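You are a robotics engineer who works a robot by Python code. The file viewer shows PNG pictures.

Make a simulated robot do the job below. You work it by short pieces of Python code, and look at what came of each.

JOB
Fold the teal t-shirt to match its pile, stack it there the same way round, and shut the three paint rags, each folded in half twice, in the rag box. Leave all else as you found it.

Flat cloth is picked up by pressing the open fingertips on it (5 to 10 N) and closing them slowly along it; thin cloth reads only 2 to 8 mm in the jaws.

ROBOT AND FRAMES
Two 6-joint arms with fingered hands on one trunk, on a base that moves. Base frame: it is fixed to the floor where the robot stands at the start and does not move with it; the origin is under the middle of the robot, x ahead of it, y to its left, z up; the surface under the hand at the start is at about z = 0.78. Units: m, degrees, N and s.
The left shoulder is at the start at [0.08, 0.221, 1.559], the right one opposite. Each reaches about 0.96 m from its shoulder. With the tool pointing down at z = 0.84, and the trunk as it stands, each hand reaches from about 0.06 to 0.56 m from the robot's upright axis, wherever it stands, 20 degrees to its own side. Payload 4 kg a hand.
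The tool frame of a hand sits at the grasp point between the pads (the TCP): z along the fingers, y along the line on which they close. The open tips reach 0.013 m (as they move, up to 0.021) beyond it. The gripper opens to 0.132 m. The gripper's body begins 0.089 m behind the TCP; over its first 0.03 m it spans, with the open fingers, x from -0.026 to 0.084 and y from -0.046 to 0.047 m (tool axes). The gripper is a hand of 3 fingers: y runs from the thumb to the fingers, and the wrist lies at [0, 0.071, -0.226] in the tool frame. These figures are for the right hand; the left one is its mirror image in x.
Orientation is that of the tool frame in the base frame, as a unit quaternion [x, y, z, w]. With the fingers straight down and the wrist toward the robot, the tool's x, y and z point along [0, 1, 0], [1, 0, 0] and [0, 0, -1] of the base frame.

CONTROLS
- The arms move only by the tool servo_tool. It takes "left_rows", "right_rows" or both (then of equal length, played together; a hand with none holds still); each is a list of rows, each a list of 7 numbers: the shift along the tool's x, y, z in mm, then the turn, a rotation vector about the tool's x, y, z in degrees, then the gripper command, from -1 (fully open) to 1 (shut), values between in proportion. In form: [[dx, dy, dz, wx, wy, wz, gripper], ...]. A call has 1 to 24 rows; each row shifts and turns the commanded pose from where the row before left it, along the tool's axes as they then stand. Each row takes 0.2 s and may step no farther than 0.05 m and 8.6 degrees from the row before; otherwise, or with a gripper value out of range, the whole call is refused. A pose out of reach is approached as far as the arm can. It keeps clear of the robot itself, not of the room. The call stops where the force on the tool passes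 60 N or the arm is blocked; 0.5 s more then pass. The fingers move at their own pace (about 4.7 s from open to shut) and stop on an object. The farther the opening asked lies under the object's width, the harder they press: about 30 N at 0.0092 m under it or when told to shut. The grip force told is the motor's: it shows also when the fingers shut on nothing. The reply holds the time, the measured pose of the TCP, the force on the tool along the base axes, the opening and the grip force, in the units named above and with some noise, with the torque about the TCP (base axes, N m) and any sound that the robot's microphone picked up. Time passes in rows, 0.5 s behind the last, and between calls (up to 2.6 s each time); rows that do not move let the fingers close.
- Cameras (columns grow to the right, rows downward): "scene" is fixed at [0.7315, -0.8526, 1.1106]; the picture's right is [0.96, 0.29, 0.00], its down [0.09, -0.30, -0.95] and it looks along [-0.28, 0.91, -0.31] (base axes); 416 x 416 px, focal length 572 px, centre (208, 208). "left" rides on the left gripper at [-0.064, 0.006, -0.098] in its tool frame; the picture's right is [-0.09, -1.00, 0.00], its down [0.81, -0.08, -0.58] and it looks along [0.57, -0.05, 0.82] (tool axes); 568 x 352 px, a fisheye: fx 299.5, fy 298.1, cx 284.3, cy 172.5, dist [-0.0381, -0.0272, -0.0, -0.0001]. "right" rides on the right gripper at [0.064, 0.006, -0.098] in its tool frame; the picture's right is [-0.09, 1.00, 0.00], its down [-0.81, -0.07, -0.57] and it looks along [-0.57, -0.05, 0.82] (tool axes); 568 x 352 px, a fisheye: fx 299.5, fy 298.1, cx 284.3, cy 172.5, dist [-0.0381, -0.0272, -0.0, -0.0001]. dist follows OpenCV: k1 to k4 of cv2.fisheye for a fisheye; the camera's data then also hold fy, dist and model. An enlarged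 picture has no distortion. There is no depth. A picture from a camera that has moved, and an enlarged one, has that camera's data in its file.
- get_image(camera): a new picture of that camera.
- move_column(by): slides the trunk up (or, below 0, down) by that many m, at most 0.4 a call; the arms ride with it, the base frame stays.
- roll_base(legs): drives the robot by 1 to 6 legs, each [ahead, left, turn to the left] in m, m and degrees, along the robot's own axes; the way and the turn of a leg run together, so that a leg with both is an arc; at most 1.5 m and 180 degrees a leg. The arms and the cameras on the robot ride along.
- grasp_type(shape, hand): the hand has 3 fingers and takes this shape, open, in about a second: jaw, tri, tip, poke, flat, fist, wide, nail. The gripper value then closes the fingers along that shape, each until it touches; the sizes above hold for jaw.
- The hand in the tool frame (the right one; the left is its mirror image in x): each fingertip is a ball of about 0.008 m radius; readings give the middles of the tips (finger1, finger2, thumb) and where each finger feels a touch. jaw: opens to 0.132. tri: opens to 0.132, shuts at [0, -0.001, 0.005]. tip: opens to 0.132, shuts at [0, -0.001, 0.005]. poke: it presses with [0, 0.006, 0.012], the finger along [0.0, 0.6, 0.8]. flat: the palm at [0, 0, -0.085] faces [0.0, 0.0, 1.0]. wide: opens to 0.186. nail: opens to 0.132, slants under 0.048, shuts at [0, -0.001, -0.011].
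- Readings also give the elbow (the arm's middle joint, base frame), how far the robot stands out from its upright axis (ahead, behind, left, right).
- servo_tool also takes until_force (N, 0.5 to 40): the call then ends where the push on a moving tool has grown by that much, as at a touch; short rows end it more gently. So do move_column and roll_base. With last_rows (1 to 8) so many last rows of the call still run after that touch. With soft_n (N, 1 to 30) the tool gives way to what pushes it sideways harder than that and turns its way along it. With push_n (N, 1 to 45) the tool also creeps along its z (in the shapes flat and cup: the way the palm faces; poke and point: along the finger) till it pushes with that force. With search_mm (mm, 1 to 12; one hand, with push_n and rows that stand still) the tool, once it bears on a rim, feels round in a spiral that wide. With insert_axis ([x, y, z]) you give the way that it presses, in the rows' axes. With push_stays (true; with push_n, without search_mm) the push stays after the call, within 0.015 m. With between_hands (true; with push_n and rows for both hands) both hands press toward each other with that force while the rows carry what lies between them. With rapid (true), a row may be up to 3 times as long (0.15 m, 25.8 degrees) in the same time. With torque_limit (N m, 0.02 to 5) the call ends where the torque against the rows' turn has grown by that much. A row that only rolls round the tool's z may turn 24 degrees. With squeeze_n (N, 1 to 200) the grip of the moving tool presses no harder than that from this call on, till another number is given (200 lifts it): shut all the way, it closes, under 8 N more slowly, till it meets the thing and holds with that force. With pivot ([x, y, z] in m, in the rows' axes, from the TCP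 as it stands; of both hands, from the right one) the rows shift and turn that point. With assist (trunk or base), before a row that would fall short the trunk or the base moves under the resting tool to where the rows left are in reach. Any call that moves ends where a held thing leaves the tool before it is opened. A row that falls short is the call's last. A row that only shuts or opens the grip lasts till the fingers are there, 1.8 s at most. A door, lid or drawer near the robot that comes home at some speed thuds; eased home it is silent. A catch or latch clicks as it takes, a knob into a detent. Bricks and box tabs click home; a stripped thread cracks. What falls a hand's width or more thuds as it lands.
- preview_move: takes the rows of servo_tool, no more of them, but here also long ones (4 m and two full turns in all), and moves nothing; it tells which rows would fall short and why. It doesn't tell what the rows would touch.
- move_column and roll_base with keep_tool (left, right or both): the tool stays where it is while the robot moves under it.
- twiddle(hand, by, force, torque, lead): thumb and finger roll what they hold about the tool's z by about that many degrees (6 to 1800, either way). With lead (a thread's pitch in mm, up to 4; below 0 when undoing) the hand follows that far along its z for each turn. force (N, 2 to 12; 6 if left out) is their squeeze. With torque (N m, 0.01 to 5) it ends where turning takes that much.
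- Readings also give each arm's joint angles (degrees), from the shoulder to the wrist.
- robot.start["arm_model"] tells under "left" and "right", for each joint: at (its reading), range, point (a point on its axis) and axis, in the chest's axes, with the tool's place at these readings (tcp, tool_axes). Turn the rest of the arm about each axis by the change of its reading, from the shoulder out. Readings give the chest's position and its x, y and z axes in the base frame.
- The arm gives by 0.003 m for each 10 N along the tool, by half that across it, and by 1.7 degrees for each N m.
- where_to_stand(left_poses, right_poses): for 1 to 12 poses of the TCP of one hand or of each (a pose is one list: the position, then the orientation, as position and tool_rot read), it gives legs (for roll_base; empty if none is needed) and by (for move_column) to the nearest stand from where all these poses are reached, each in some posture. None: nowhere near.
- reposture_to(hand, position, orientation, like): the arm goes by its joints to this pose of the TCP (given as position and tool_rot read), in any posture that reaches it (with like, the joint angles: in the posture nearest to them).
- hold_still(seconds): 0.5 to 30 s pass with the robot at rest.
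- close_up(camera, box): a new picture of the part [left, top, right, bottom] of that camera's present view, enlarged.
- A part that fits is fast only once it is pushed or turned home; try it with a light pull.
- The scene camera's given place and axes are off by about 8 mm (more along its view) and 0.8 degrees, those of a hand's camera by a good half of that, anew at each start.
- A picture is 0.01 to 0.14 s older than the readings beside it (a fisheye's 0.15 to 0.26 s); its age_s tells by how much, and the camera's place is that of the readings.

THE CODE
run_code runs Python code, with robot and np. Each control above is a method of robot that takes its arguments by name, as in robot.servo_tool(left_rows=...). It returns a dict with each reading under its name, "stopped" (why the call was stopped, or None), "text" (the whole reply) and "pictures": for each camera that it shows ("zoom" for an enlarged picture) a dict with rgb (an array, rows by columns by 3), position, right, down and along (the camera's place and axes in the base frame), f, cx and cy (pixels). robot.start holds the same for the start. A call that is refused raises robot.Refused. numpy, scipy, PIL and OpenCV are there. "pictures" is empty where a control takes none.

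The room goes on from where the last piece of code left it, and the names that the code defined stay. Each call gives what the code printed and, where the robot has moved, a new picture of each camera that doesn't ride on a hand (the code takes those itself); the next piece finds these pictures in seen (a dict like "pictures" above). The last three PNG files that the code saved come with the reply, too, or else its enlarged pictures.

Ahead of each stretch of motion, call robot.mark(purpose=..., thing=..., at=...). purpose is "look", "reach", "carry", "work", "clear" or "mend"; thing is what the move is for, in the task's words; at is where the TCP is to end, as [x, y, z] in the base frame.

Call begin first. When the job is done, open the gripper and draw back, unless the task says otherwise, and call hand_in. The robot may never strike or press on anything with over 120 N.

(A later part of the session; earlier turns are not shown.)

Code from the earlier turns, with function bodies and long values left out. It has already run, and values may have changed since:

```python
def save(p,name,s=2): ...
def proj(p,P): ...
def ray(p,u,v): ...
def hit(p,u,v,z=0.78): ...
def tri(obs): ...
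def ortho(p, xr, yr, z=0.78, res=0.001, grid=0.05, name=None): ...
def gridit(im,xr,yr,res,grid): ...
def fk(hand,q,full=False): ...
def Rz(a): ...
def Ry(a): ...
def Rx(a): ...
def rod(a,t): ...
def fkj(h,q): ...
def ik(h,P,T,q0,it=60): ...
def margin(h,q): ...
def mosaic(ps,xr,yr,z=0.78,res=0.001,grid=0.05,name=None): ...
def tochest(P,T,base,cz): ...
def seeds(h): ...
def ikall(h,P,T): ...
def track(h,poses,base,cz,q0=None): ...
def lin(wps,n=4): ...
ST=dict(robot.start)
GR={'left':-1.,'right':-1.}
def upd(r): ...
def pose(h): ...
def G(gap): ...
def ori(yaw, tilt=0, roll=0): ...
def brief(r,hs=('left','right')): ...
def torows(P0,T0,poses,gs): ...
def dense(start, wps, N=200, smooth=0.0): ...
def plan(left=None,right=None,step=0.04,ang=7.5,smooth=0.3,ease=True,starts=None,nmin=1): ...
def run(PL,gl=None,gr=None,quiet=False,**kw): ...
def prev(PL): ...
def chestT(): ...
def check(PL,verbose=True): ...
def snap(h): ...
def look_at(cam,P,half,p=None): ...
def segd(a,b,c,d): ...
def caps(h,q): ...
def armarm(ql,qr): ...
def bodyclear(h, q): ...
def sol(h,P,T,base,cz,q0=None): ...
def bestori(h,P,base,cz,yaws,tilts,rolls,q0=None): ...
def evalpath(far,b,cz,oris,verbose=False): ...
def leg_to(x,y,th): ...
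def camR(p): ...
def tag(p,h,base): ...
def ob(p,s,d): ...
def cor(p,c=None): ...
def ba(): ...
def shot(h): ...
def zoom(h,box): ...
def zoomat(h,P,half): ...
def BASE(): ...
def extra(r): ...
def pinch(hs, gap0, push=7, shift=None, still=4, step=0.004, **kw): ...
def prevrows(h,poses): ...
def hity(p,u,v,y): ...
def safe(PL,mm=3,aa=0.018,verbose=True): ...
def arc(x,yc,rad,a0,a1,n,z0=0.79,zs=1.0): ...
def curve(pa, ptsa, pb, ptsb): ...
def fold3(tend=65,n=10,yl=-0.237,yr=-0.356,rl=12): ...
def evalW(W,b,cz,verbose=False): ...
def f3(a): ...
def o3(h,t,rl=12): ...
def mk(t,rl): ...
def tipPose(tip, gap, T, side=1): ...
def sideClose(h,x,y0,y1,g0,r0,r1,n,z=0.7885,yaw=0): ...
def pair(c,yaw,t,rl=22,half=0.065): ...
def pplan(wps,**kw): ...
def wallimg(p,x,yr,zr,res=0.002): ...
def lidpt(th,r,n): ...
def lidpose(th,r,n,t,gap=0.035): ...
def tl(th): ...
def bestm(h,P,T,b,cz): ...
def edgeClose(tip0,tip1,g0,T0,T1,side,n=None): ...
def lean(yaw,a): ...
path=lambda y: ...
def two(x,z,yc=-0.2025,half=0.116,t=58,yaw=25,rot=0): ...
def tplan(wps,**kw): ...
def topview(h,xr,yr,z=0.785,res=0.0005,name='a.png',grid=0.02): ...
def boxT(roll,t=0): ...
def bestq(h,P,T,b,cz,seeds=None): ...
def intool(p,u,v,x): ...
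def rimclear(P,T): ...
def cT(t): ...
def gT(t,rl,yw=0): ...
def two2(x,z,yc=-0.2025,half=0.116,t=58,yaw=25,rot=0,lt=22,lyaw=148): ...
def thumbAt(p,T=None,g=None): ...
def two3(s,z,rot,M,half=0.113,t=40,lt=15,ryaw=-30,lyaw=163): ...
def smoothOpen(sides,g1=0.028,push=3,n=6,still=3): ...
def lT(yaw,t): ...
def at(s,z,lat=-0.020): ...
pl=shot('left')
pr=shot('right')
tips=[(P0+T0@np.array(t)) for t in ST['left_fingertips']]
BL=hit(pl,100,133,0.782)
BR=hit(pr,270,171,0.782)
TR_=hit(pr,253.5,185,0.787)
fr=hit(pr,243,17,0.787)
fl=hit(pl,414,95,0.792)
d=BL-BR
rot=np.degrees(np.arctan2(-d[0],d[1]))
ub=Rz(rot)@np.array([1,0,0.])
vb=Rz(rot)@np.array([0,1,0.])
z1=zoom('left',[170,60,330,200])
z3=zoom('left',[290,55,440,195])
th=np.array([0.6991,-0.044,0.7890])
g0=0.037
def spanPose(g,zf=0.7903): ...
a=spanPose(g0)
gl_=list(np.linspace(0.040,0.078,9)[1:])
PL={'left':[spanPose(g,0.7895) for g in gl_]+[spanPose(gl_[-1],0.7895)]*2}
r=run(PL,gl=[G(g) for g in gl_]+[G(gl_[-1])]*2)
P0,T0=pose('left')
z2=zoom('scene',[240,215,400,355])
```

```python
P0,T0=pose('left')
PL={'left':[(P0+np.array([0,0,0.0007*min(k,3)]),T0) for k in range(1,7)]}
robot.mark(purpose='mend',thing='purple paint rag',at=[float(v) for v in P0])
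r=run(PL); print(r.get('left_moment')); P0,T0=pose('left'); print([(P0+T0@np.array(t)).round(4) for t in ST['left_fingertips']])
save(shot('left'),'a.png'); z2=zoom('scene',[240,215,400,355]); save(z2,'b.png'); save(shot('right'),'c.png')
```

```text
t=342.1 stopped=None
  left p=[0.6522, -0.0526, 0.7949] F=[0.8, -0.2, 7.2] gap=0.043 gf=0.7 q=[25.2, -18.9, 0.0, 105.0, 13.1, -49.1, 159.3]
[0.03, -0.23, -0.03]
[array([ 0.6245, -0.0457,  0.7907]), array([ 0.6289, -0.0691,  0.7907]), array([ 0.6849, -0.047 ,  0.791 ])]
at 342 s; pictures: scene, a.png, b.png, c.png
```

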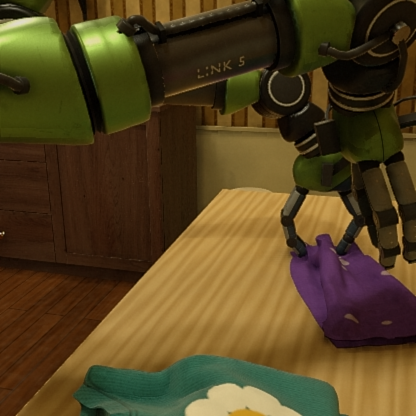

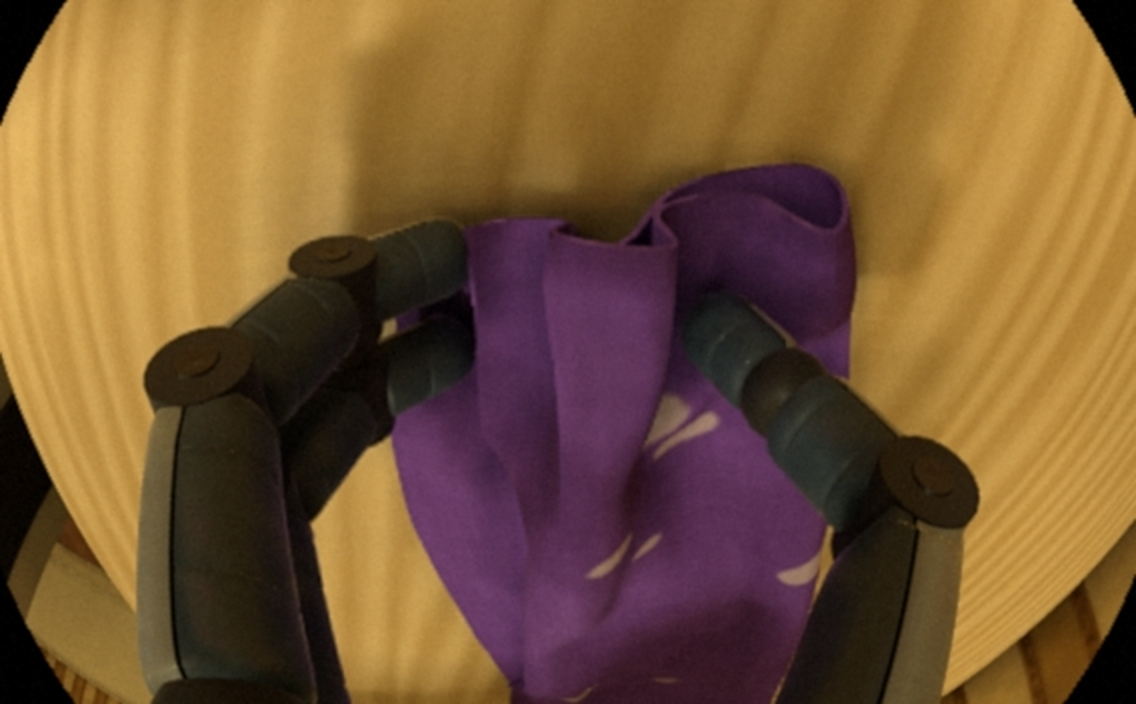

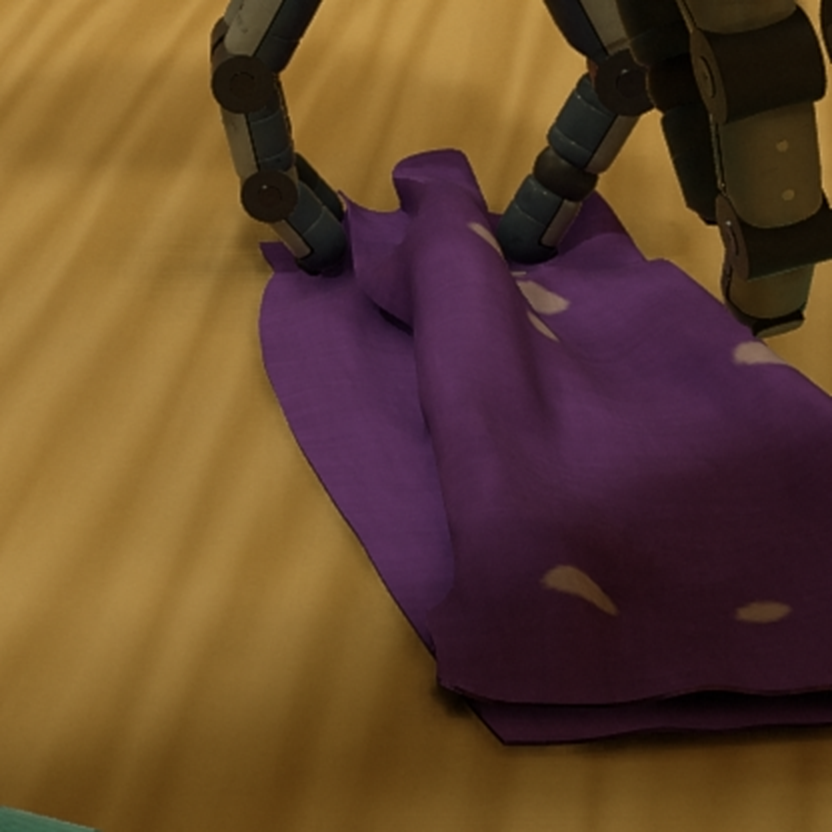

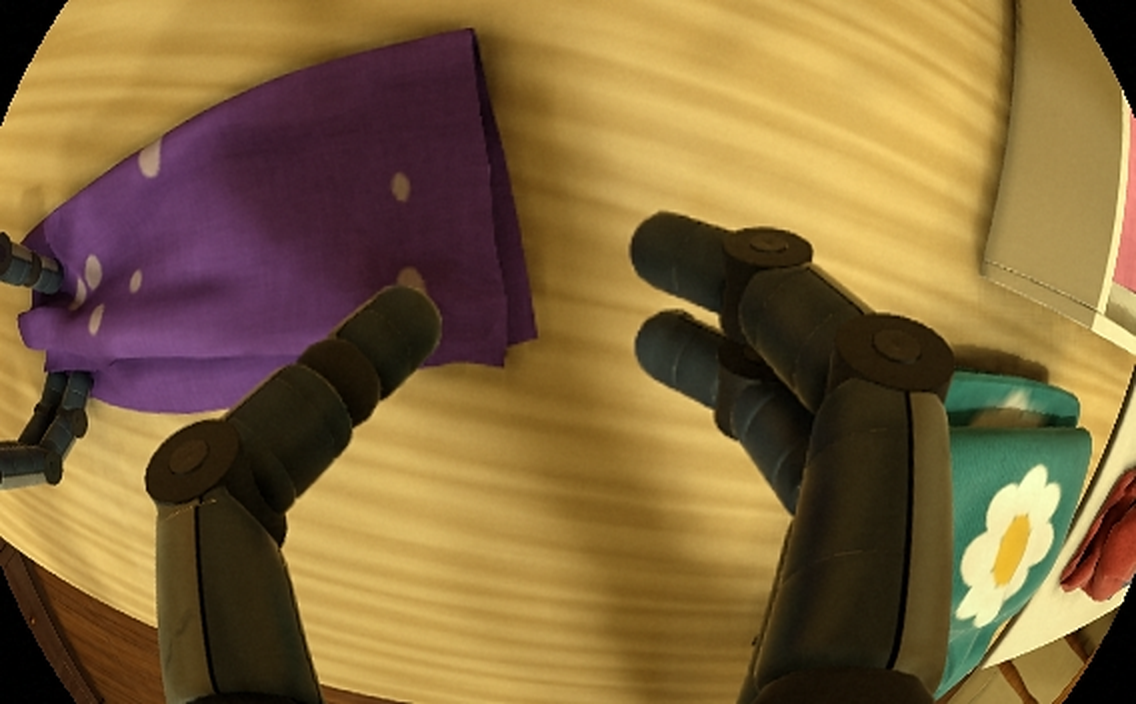

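```python
print(GR,G(0.078)); print(r['text'])
```

```text
{'left': -0.18181818181818166, 'right': 0.3939393939393939} -0.18181818181818166
time: 342.1
left_position: [0.6522, -0.0526, 0.7949]
left_tool_rot: [0.767, -0.642, -0.005, 0.01]
left_wrist_force: [0.8, -0.2, 7.2]
left_mean force: [1.03, -0.24, 7.33]
left_moment: [0.03, -0.23, -0.03]
left_finger_gap: 0.043
left_finger_force: 0.7
left_shape: jaw
left_fingertips: [[-0.0117, 0.026, 0.0047], [0.0121, 0.0257, 0.0048], [0.0002, -0.0333, 0.0032]]
left_joint angles: [25.2, -18.9, 0.0, 105.0, 13.1, -49.1, 159.3]
left_elbow: [0.281, -0.21, 1.084]
right_position: [0.744, -0.2908, 0.9003]
right_tool_rot: [0.977, 0.171, 0.128, 0.023]
right_wrist_force: [0.5, -1.2, 0.3]
right_mean force: [0.43, -1.09, 0.23]
right_moment: [0.2, 0.07, 0.05]
right_finger_gap: 0.0394
right_finger_force: 0.1
right_shape: jaw
right_fingertips: [[0.012, 0.0283, 0.0051], [-0.0121, 0.0283, 0.0046], [-0.0006, -0.0284, 0.0037]]
right_joint angles: [-36.2, 7.9, 0.0, 95.2, 29.8, -80.7, 102.8]
right_elbow: [0.4341, -0.562, 1.085]
left joints allow a turn about the tool's z of: [110.0, 0.0]
trunk travel left (down, up): [-0.703, 0.137]
robot x, y, heading: [0.2812, -0.3958, 0.6]
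stands out: [0.52, 0.29, 0.43, 0.32]
chest position: [0.2816, -0.3944, 1.4507]
chest axes: [[1.0, 0.0091, -0.001], [-0.0091, 1.0, -0.0003], [0.001, 0.0003, 1.0]]
stops so far: 1
at 342 s; pictures: none, as the robot has not moved
```

```python
P0,T0=pose('left')
PL,_=plan(left=[(P0+[0,0,0.03],T0),(P0+[-0.005,0.0,0.06],lT(186,0))],step=0.012,smooth=0.2)
if safe(PL):
    robot.mark(purpose='mend',thing='purple paint rag',at=[float(v) for v in PL['left'][-1][0]])
    r=run(PL,gl=G(0.044))
    save(shot('left'),'a.png'); z2=zoom('scene',[250,215,380,325]); save(z2,'b.png'); save(shot('right'),'c.png')
```

```text
left rows 7 min margin 11 bad [] end q [ 26. -21.   0. 116.  15. -58. 155.]
arm-arm min 0.132 at 6
t=343.9 stopped=None
  left p=[0.6471, -0.0532, 0.8527] F=[0.2, -0.4, -0.1] gap=0.0445 gf=0.0 q=[26.6, -20.6, 0.0, 115.9, 15.5, -58.9, 155.4]
at 344 s; pictures: scene, a.png, b.png, c.png
```

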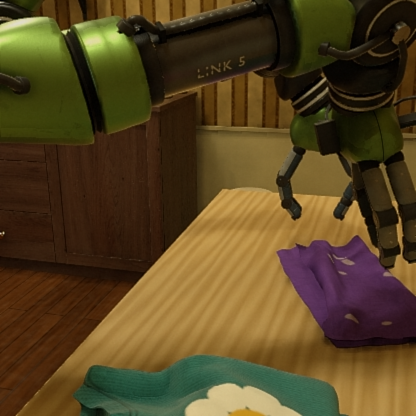

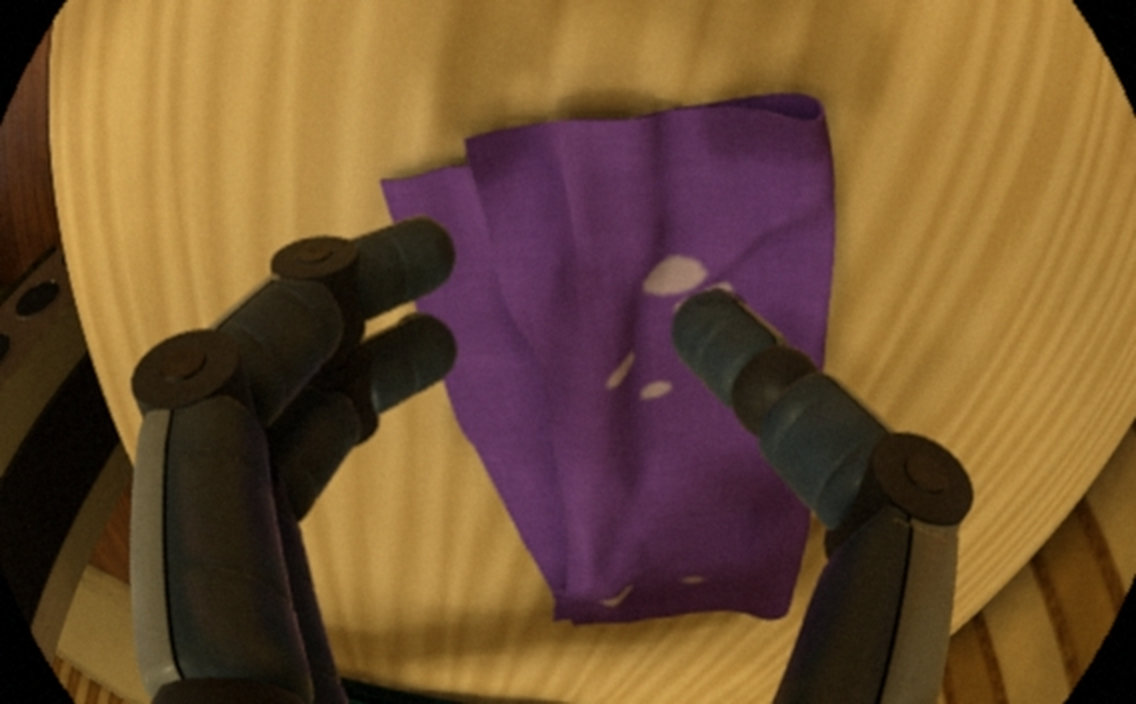

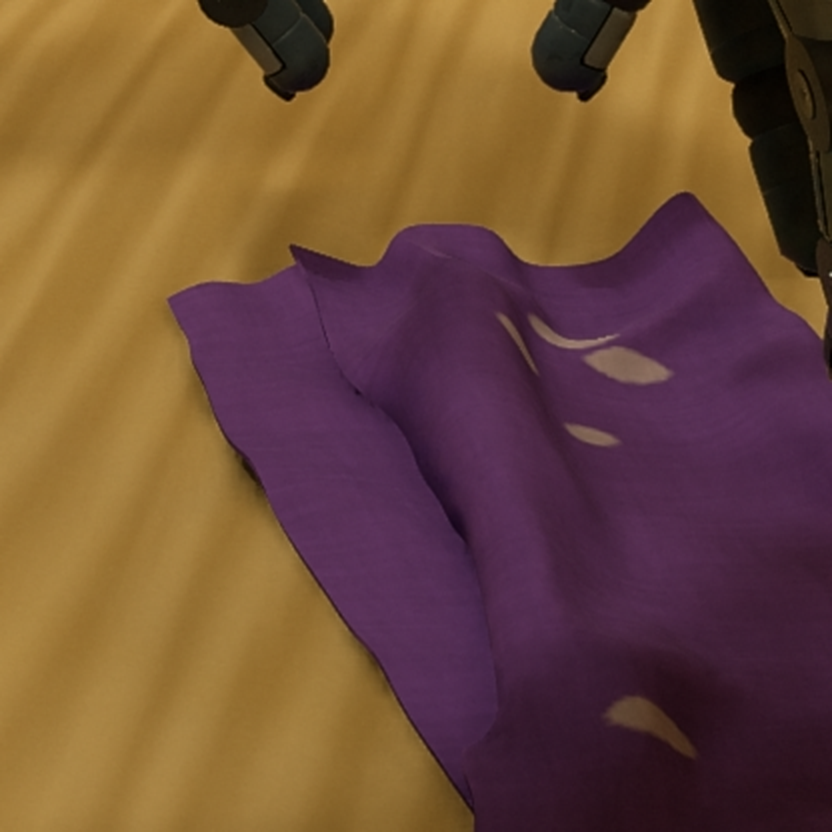

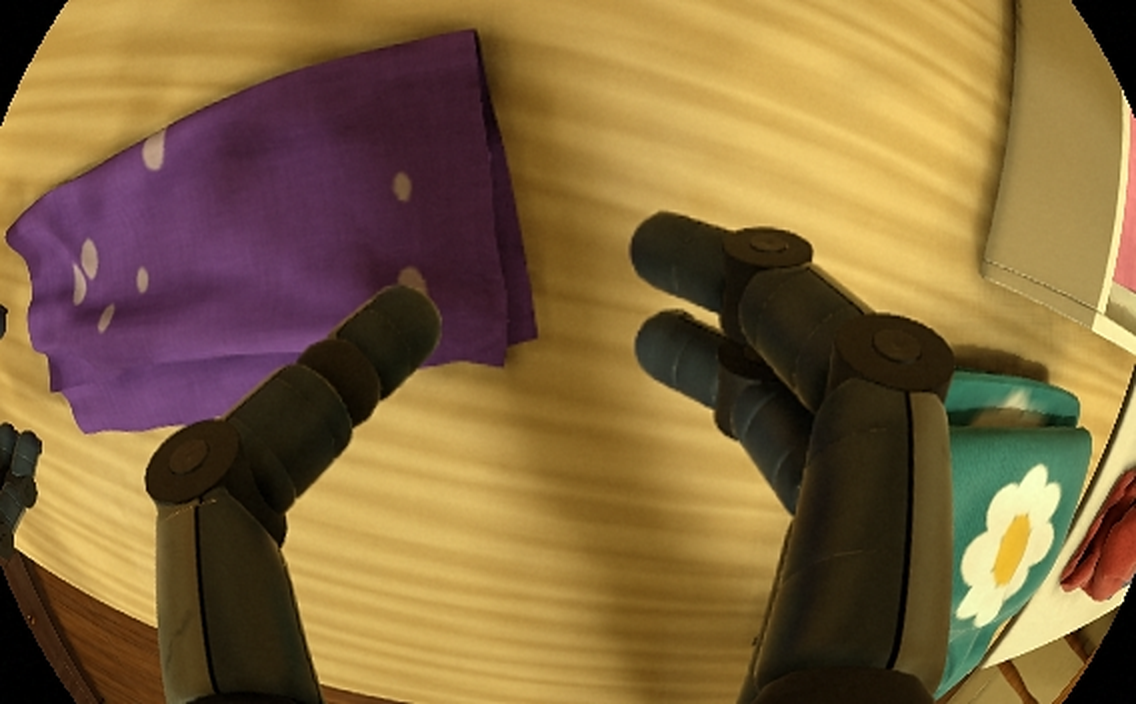

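```python
pl=shot('left'); pr=shot('right')
TL=tri([(z2,145,123),(pl,233.5,70)]); BL=tri([(z2,84,149),(pl,191,90.5)]); print('TL',TL,'BL',BL); TL=TL[0]; BL=hit(pl,191,90.5,0.782)
BR=hit(pr,268.5,168.5,0.782); TR_=hit(pr,252,183,0.787); fr=hit(pr,237.5,15,0.787); fl=hit(pl,411,51,0.79)
d=BL-BR; rot=np.degrees(np.arctan2(-d[0],d[1])); ub=Rz(rot)@np.array([1,0,0.]); vb=Rz(rot)@np.array([0,1,0.]); print('rot',rot)
for n,p_ in [('TL',TL),('fl',fl),('fr',fr),('TR',TR_),('BR',BR),('hem mid',hit(pr,140,177,0.79)),('fold mid',hit(pr,110,53,0.786))]: print(n,p_.round(3),((p_-BL)@ub).round(3),((p_-BL)@vb).round(3))
_=mosaic([zoom('right',[0,0,290,230])],(0.56,0.85),(-0.34,0.02),z=0.786,res=0.0004,grid=0.02,name='a.png')
_=mosaic([zoom('left',[170,30,440,200]),zoom('left',[200,130,440,330])],(0.56,0.85),(-0.34,0.02),z=0.786,res=0.0004,grid=0.02,name='b.png')
```

```text
TL (array([ 0.6153, -0.0383,  0.7888]), [0.0007321763399979759, 0.0007321763399976773]) BL (array([ 0.5897, -0.0578,  0.7805]), [0.0008852722007341341, 0.0008852722007341641])
rot 24.743636415396722
TL [ 0.615 -0.038  0.789] 0.032 0.006
fl [ 0.708 -0.003  0.79 ] 0.131 -0.001
fr [ 0.817 -0.252  0.787] 0.126 -0.272
TR [ 0.689 -0.292  0.787] -0.008 -0.255
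BR [ 0.702 -0.303  0.782] -0.0 -0.271
hem mid [ 0.675 -0.197  0.79 ] 0.019 -0.163
fold mid [ 0.774 -0.151  0.786] 0.129 -0.163
at 344 s; pictures: a.png, b.png
```

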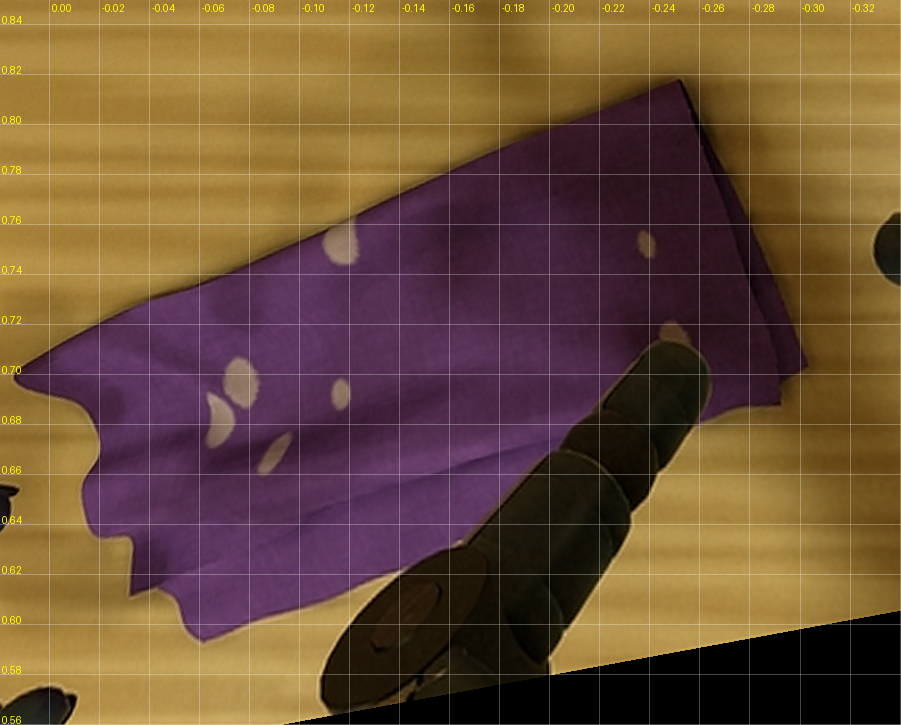

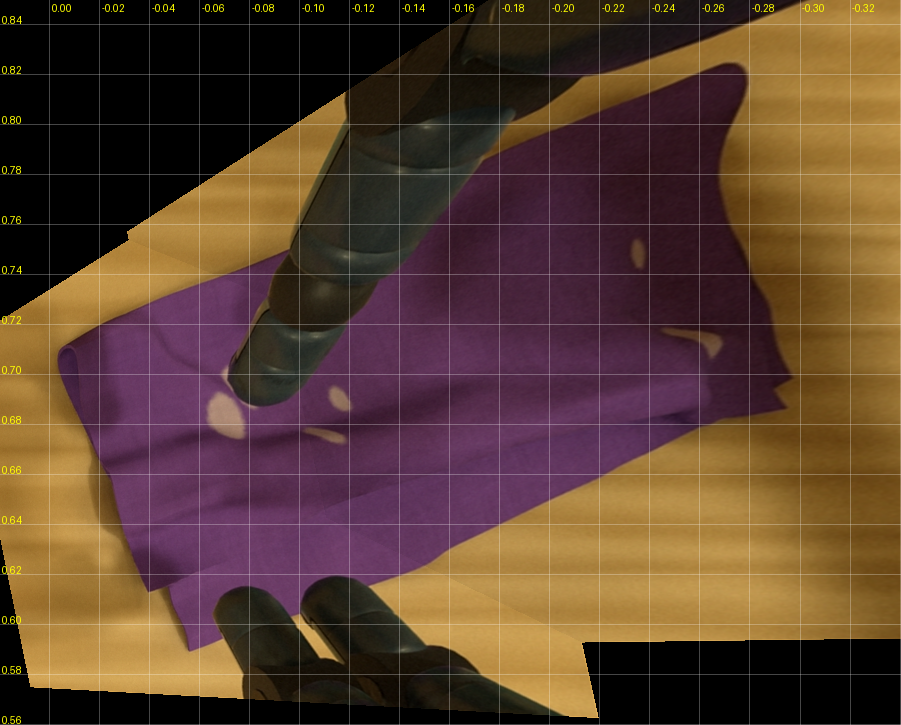

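```python
Cm=BL+0.069*ub-0.132*vb; Cm[2]=0.80; Tp=ori(-90+rot,0); print(Cm)
PL,_=plan(left=[(np.array([0.67,0.02,0.90]),ori(150,14)),(np.array([0.74,0.09,0.93]),ori(115,30)),(np.array([0.80,0.10,0.93]),ori(95,42))],
          right=[(np.array([0.738,-0.26,0.895]),ori(-69,12)),(Cm+[0.003,-0.01,0.05],ori(-66,3)),(Cm,Tp)],step=0.025,ang=7)
if safe(PL):
    robot.mark(purpose='reach',thing='purple paint rag',at=[float(a) for a in Cm])
    r=run(PL,gl=G(0.04),gr=G(0.04))
    r=pinch(('right',),0.04,step=0.006)
    PL,_=plan(right=[(Cm+[0,0,0.06],Tp)],step=0.015)
    robot.mark(purpose='work',thing='purple paint rag',at=[float(a) for a in Cm+[0,0,0.06]])
    r=run(PL)
    save(shot('right'),'a.png'); save(zoom('scene',[256,200,416,380]),'b.png'); save(shot('left'),'c.png')
```

```text
[ 0.7071 -0.1483  0.8   ]
left rows 16 min margin 14 bad [] end q [  49.   10.    0.   87.   58. -101.   40.]
right rows 16 min margin 27 bad [] end q [-46.  32.   0.  43.  42. -64.  97.]
arm-arm min 0.136 at 0
t=347.7 stopped=None
  left p=[0.8007, 0.0998, 0.9303] F=[1.3, 0.0, -0.1] gap=0.0404 gf=0.1 q=[49.6, 9.7, 0.0, 88.0, 58.5, -101.9, 39.5]
  right p=[0.7071, -0.1482, 0.7998] F=[0.1, -0.4, 0.2] gap=0.0394 gf=0.0 q=[-46.6, 30.9, 0.0, 44.7, 40.9, -64.5, 97.9]
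t=352.4 stopped=None
  right p=[0.7078, -0.1475, 0.7924] F=[0.2, -2.0, 7.6] gap=0.0108 gf=29.9 q=[-46.6, 32.2, 0.0, 41.2, 41.7, -62.8, 96.2]
  >> ['stops so far: 1']
   right [[0.0119, 0.0069, 0.0016], [-0.0127, 0.0073, 0.0014], [-0.0008, -0.0063, -0.0004]]
t=354.1 stopped=None
  right p=[0.706, -0.1495, 0.8576] F=[0.1, -0.4, -0.2] gap=0.01 gf=29.5 q=[-46.6, 27.1, 0.0, 60.9, 38.0, -74.1, 106.3]
at 355 s; pictures: scene, a.png, b.png, c.png
```

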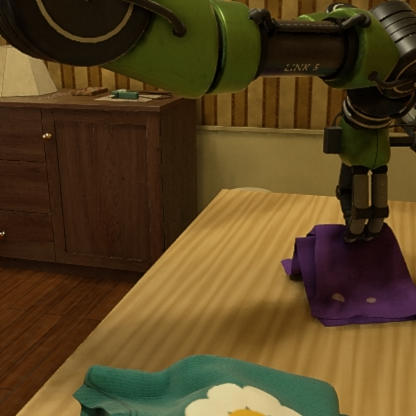

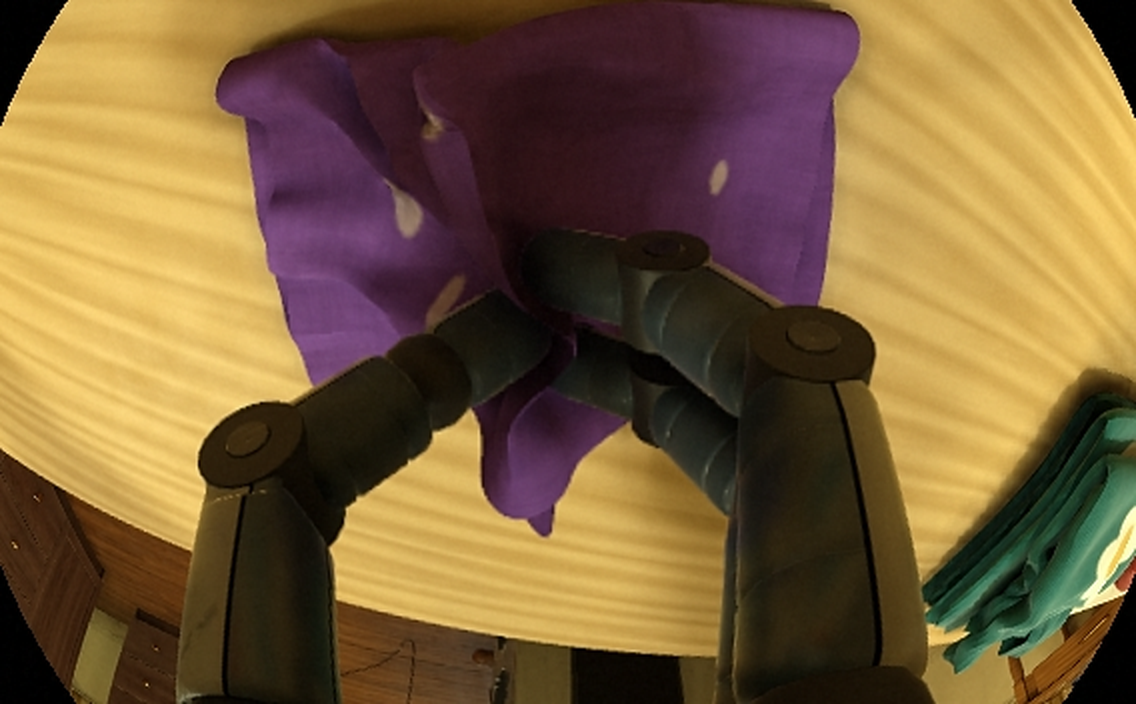

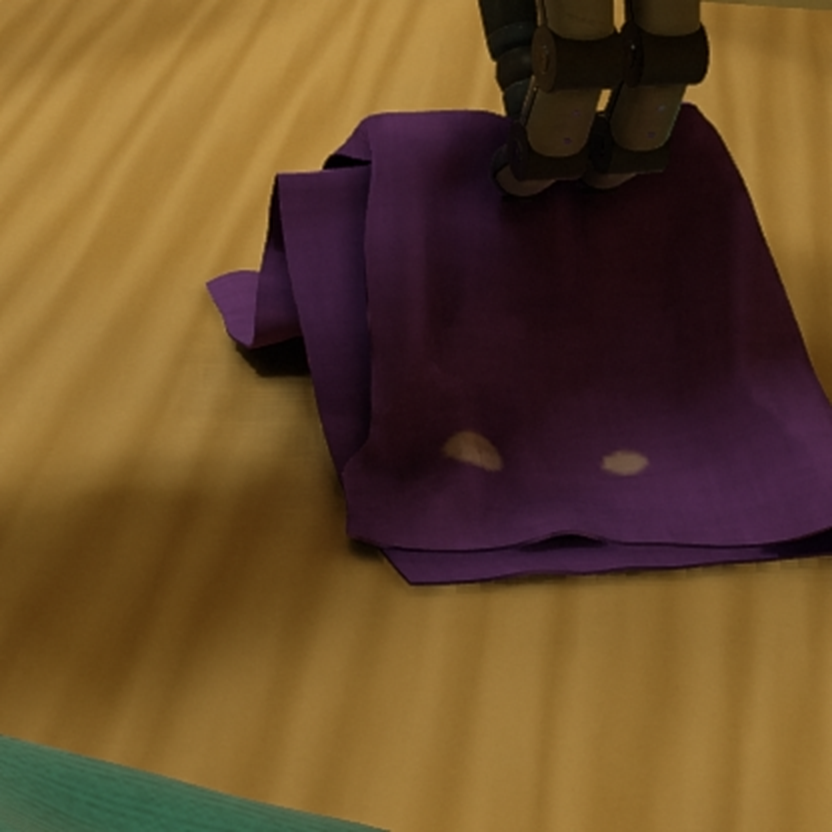

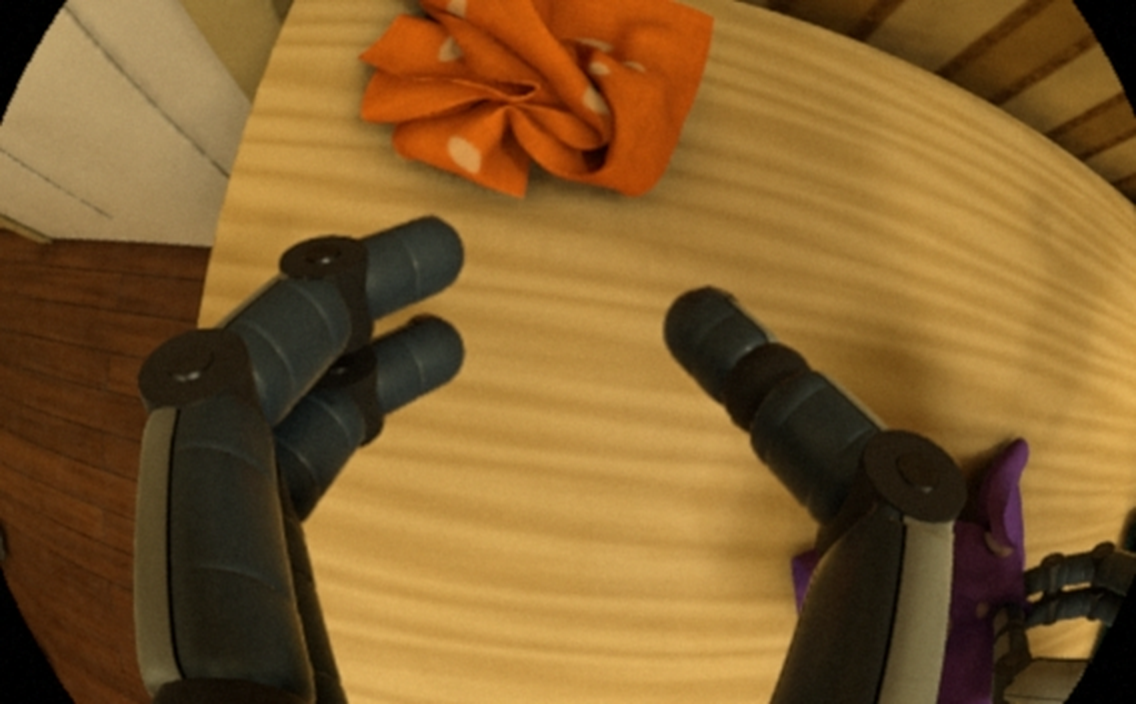

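```python
OA=zoom('left',[165,0,375,115]); save(OA,'c.png')
PL,_=plan(right=[(np.array([0.709,-0.152,0.93]),ori(-66,0)),(np.array([0.75,-0.25,0.96]),ori(-74,2))],step=0.02)
if safe(PL):
    robot.mark(purpose='carry',thing='purple paint rag',at=[0.888,-0.465,0.948])
    r=run(PL)
    save(shot('right'),'a.png'); save(zoom('scene',[286,140,416,330]),'b.png')
```

```text
right rows 10 min margin 24 bad [] end q [-36.  20.   0.  90.  36. -91. 116.]
arm-arm min 0.135 at 1
t=357.1 stopped=None
  right p=[0.7509, -0.2499, 0.9589] F=[0.1, -0.7, -0.3] gap=0.0099 gf=30.2 q=[-36.0, 19.3, 0.0, 89.9, 36.2, -91.1, 116.0]
at 358 s; pictures: scene, c.png, a.png, b.png
```

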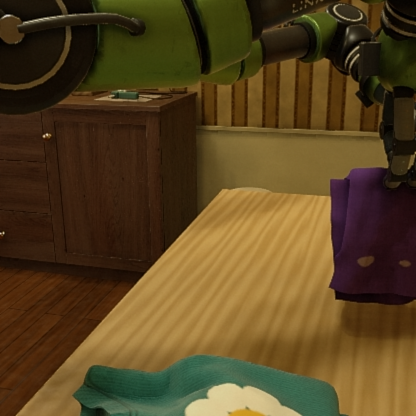

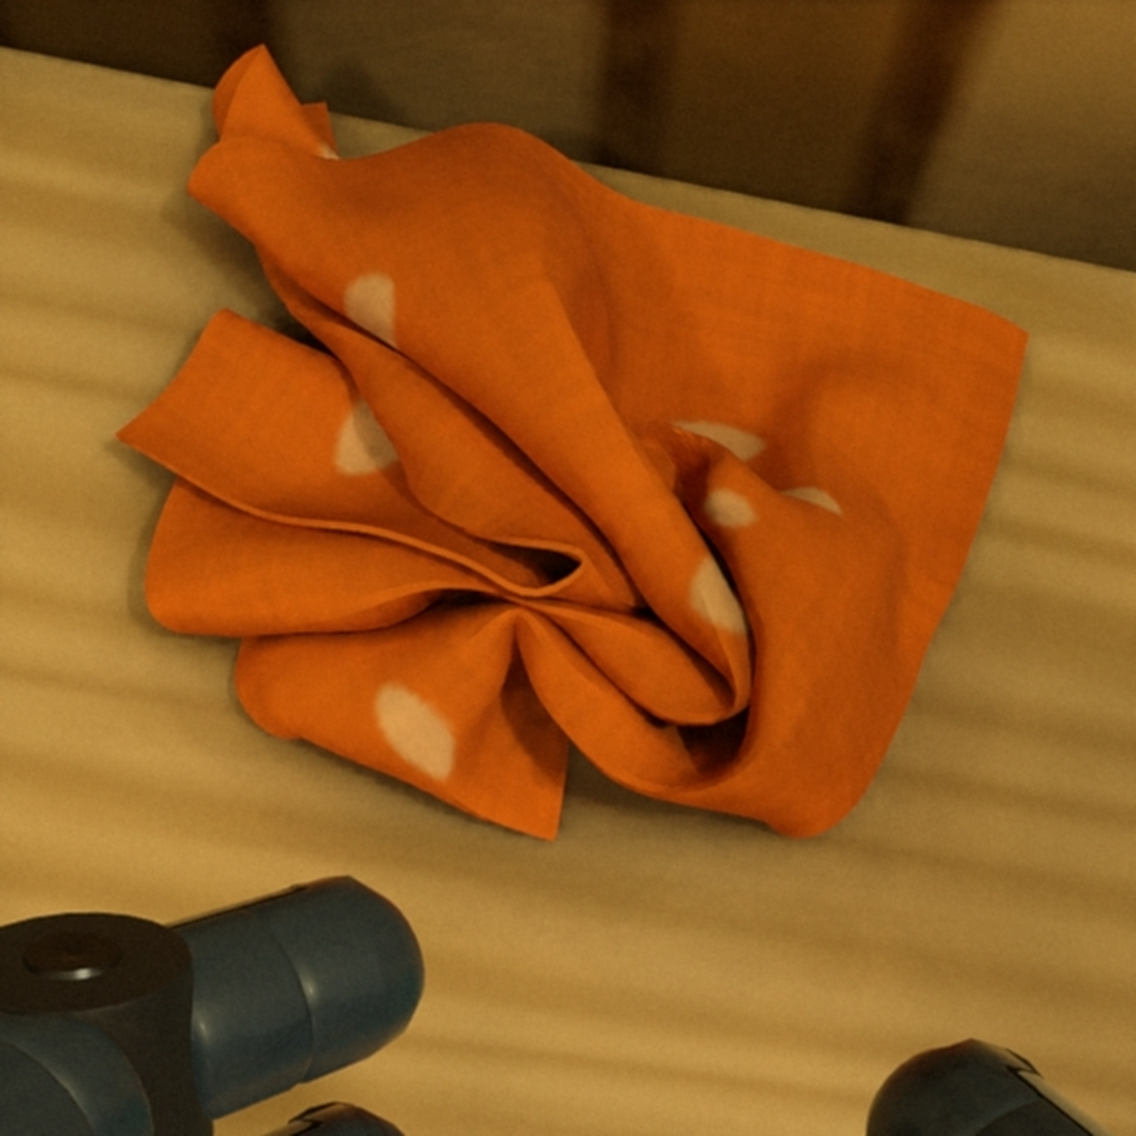

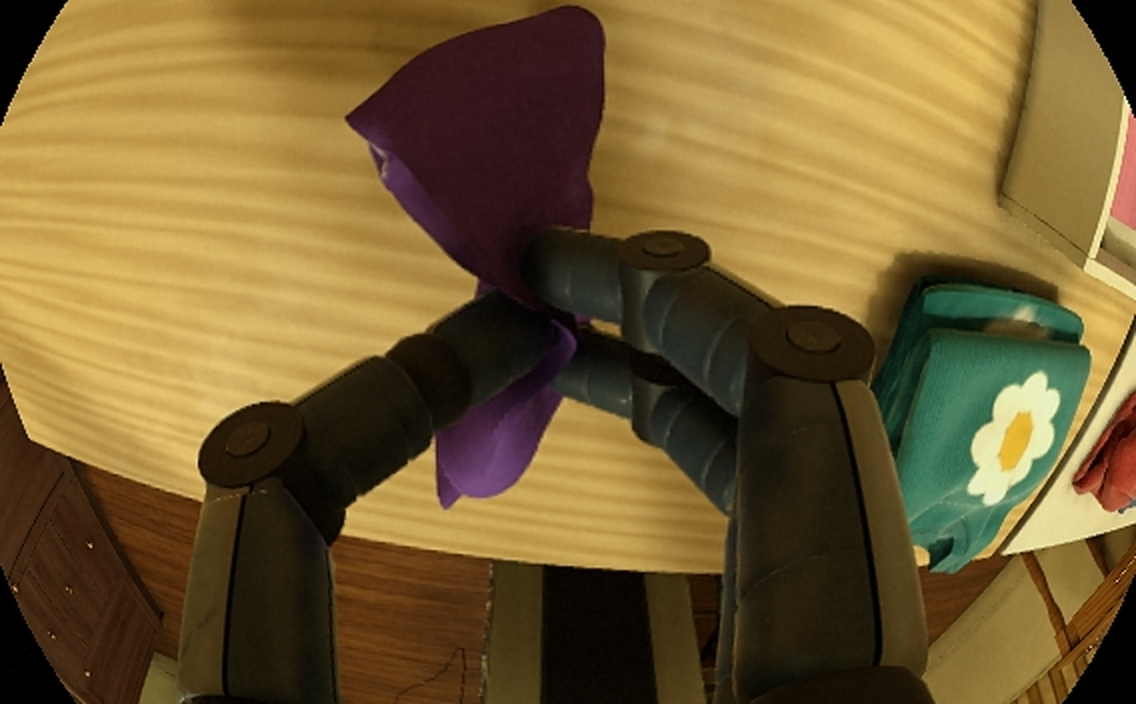

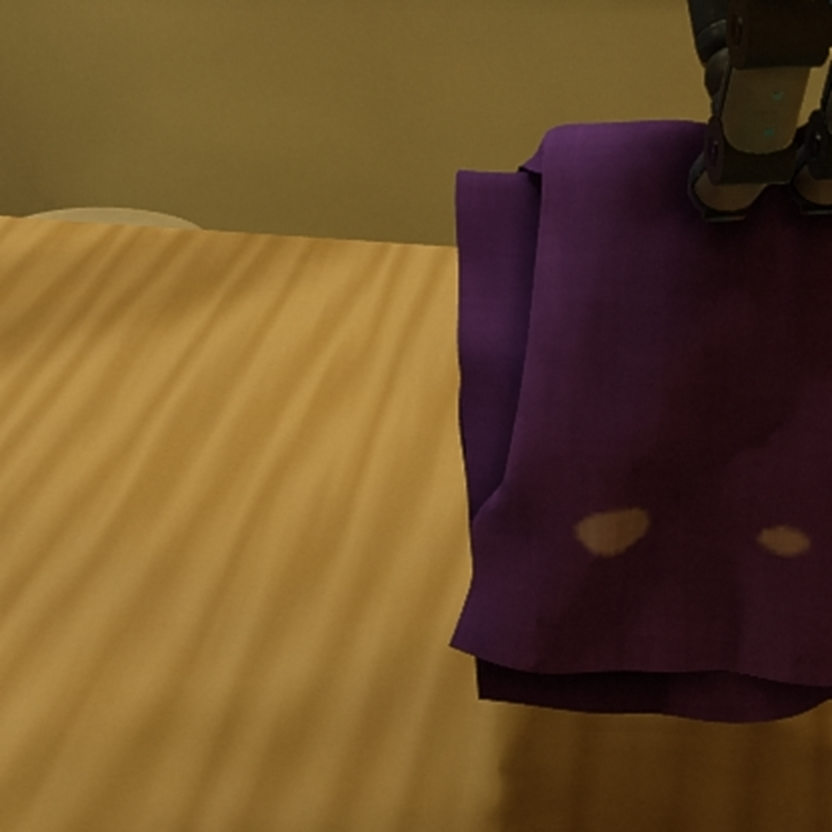

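```python
WC=[([0.88,-0.44,0.95],5,3),([0.89,-0.535,0.915],24,3),([0.892,-0.60,0.885],30,3)]
PL1,_=plan(right=[(np.array(WC[0][0]),boxT(*WC[0][1:]))],step=0.026,ang=6,ease=True)
PL2,_=plan(right=[(np.array(P),boxT(rl,t)) for P,rl,t in WC[1:]],step=0.016,ang=6,starts={'right':PL1['right'][-1]})
PL={'right':PL1['right']+PL2['right']}
if safe(PL):
    robot.mark(purpose='carry',thing='purple paint rag',at=[0.892,-0.60,0.885])
    r=run(PL)
    p=shot('right'); save(p,'a.png'); save(zoom('right',[100,0,320,290]),'b.png')
```

```text
right rows 22 min margin 14 bad [] end q [  18.   30.    0.   50.   67. -101.   71.]
arm-arm min 0.245 at 0
t=362.8 stopped=None
  right p=[0.8907, -0.6014, 0.8843] F=[0.2, -0.5, 2.1] gap=0.0097 gf=30.0 q=[17.8, 28.7, 0.0, 51.5, 67.4, -101.9, 72.1]
at 363 s; pictures: scene, a.png, b.png
```

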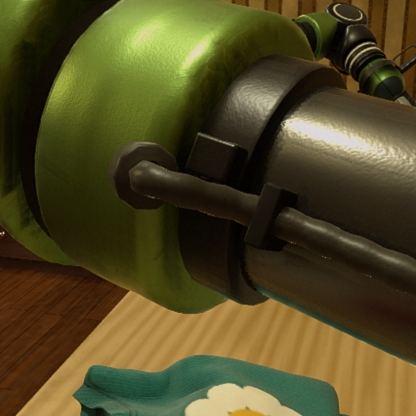

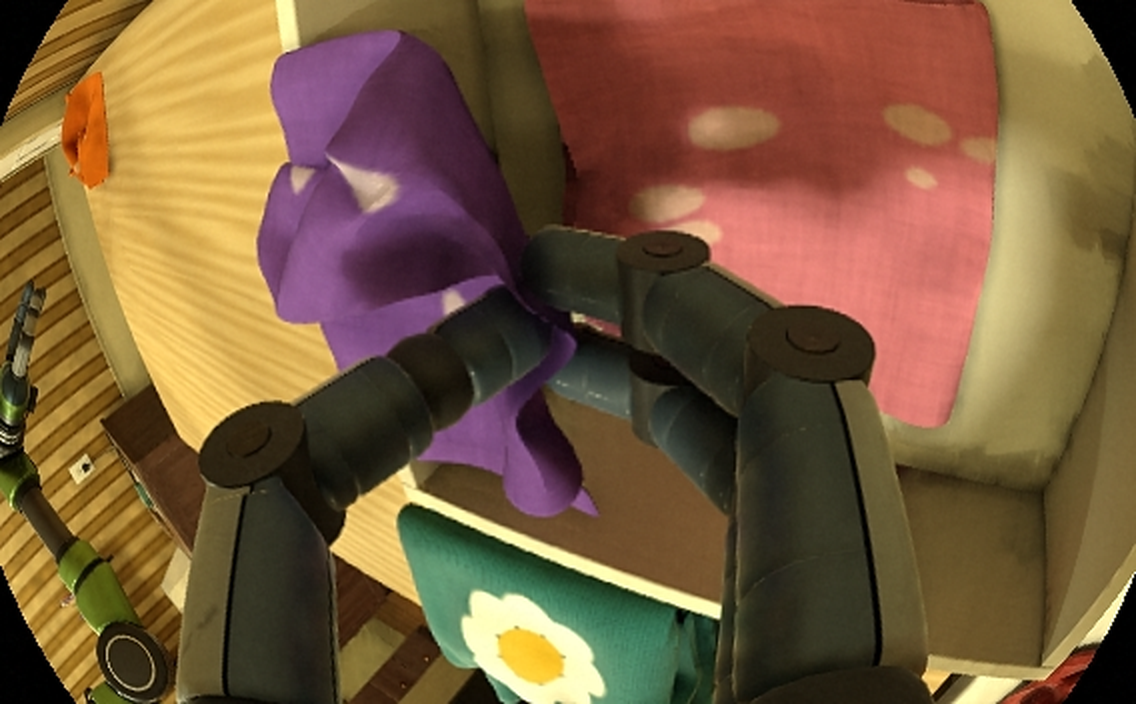

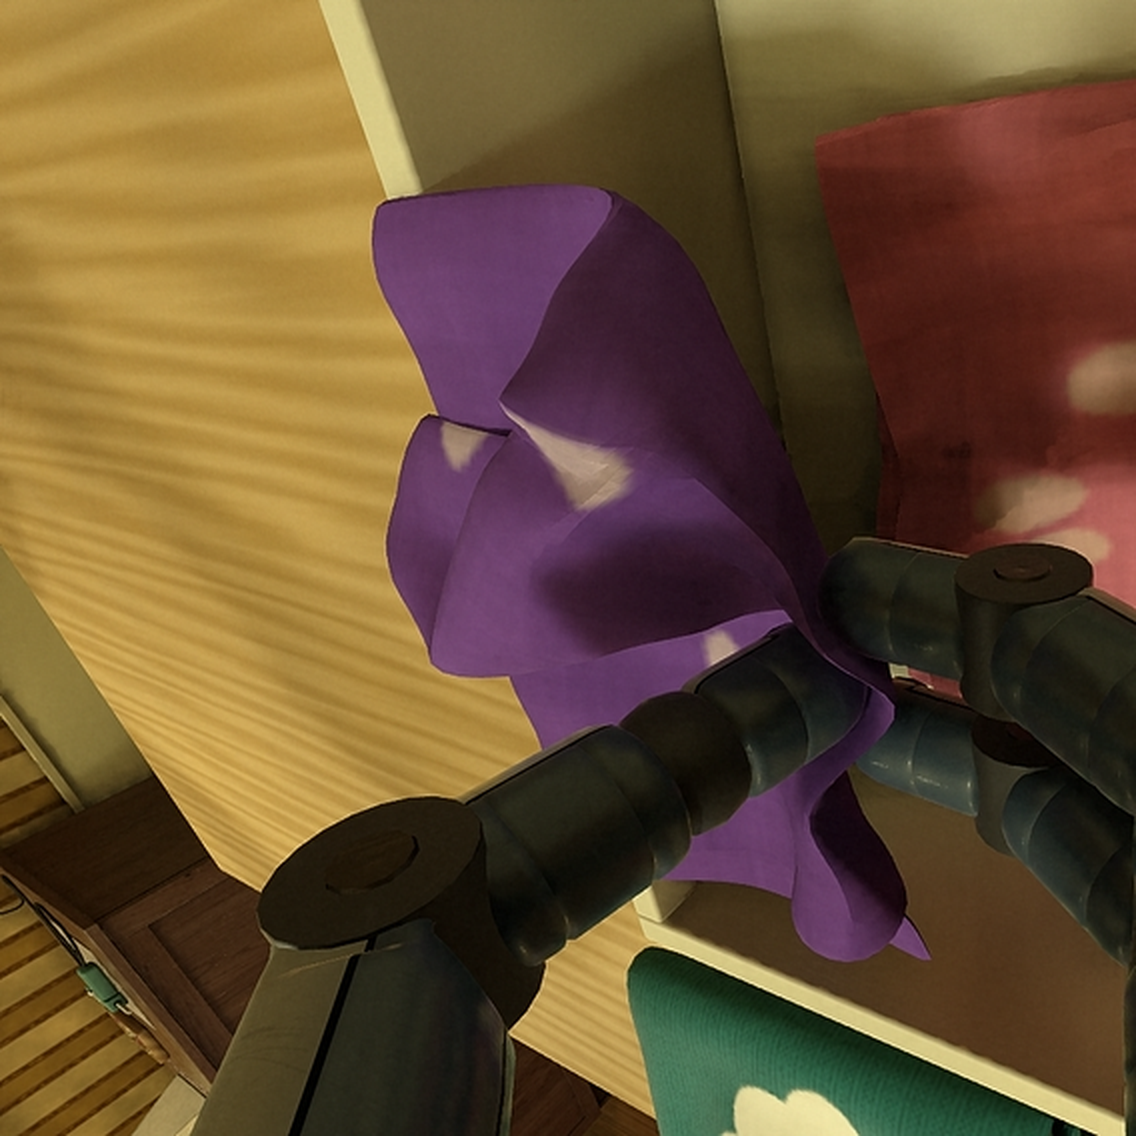

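```python
WC=[([0.893,-0.642,0.842],22,-2),([0.894,-0.676,0.819],12,-3)]
PL,_=plan(right=[(np.array(P),boxT(rl,t)) for P,rl,t in WC],step=0.011,ang=5)
if not safe(PL):
    WC=[([0.890,-0.642,0.842],20,1),([0.890,-0.676,0.819],10,0)]
    PL,_=plan(right=[(np.array(P),boxT(rl,t)) for P,rl,t in WC],step=0.011,ang=5)
if safe(PL):
    robot.mark(purpose='carry',thing='purple paint rag',at=WC[-1][0])
    r=run(PL)
    p=shot('right'); save(p,'a.png'); save(zoom('right',[60,0,330,270]),'b.png')
```

```text
right rows 11 min margin 8 bad [] end q [ 19.  42.   0.  24.  47. -92.  61.]
arm-arm min 0.322 at 0
right rows 11 min margin 8 bad [] end q [ 19.  42.   0.  24.  47. -92.  61.]
arm-arm min 0.322 at 0
t=366.8 stopped=None
  right p=[0.8938, -0.6759, 0.8194] F=[-0.5, 0.0, 1.0] gap=0.0097 gf=29.8 q=[18.4, 38.7, 0.0, 31.0, 46.6, -93.6, 64.2]
at 367 s; pictures: scene, a.png, b.png
```

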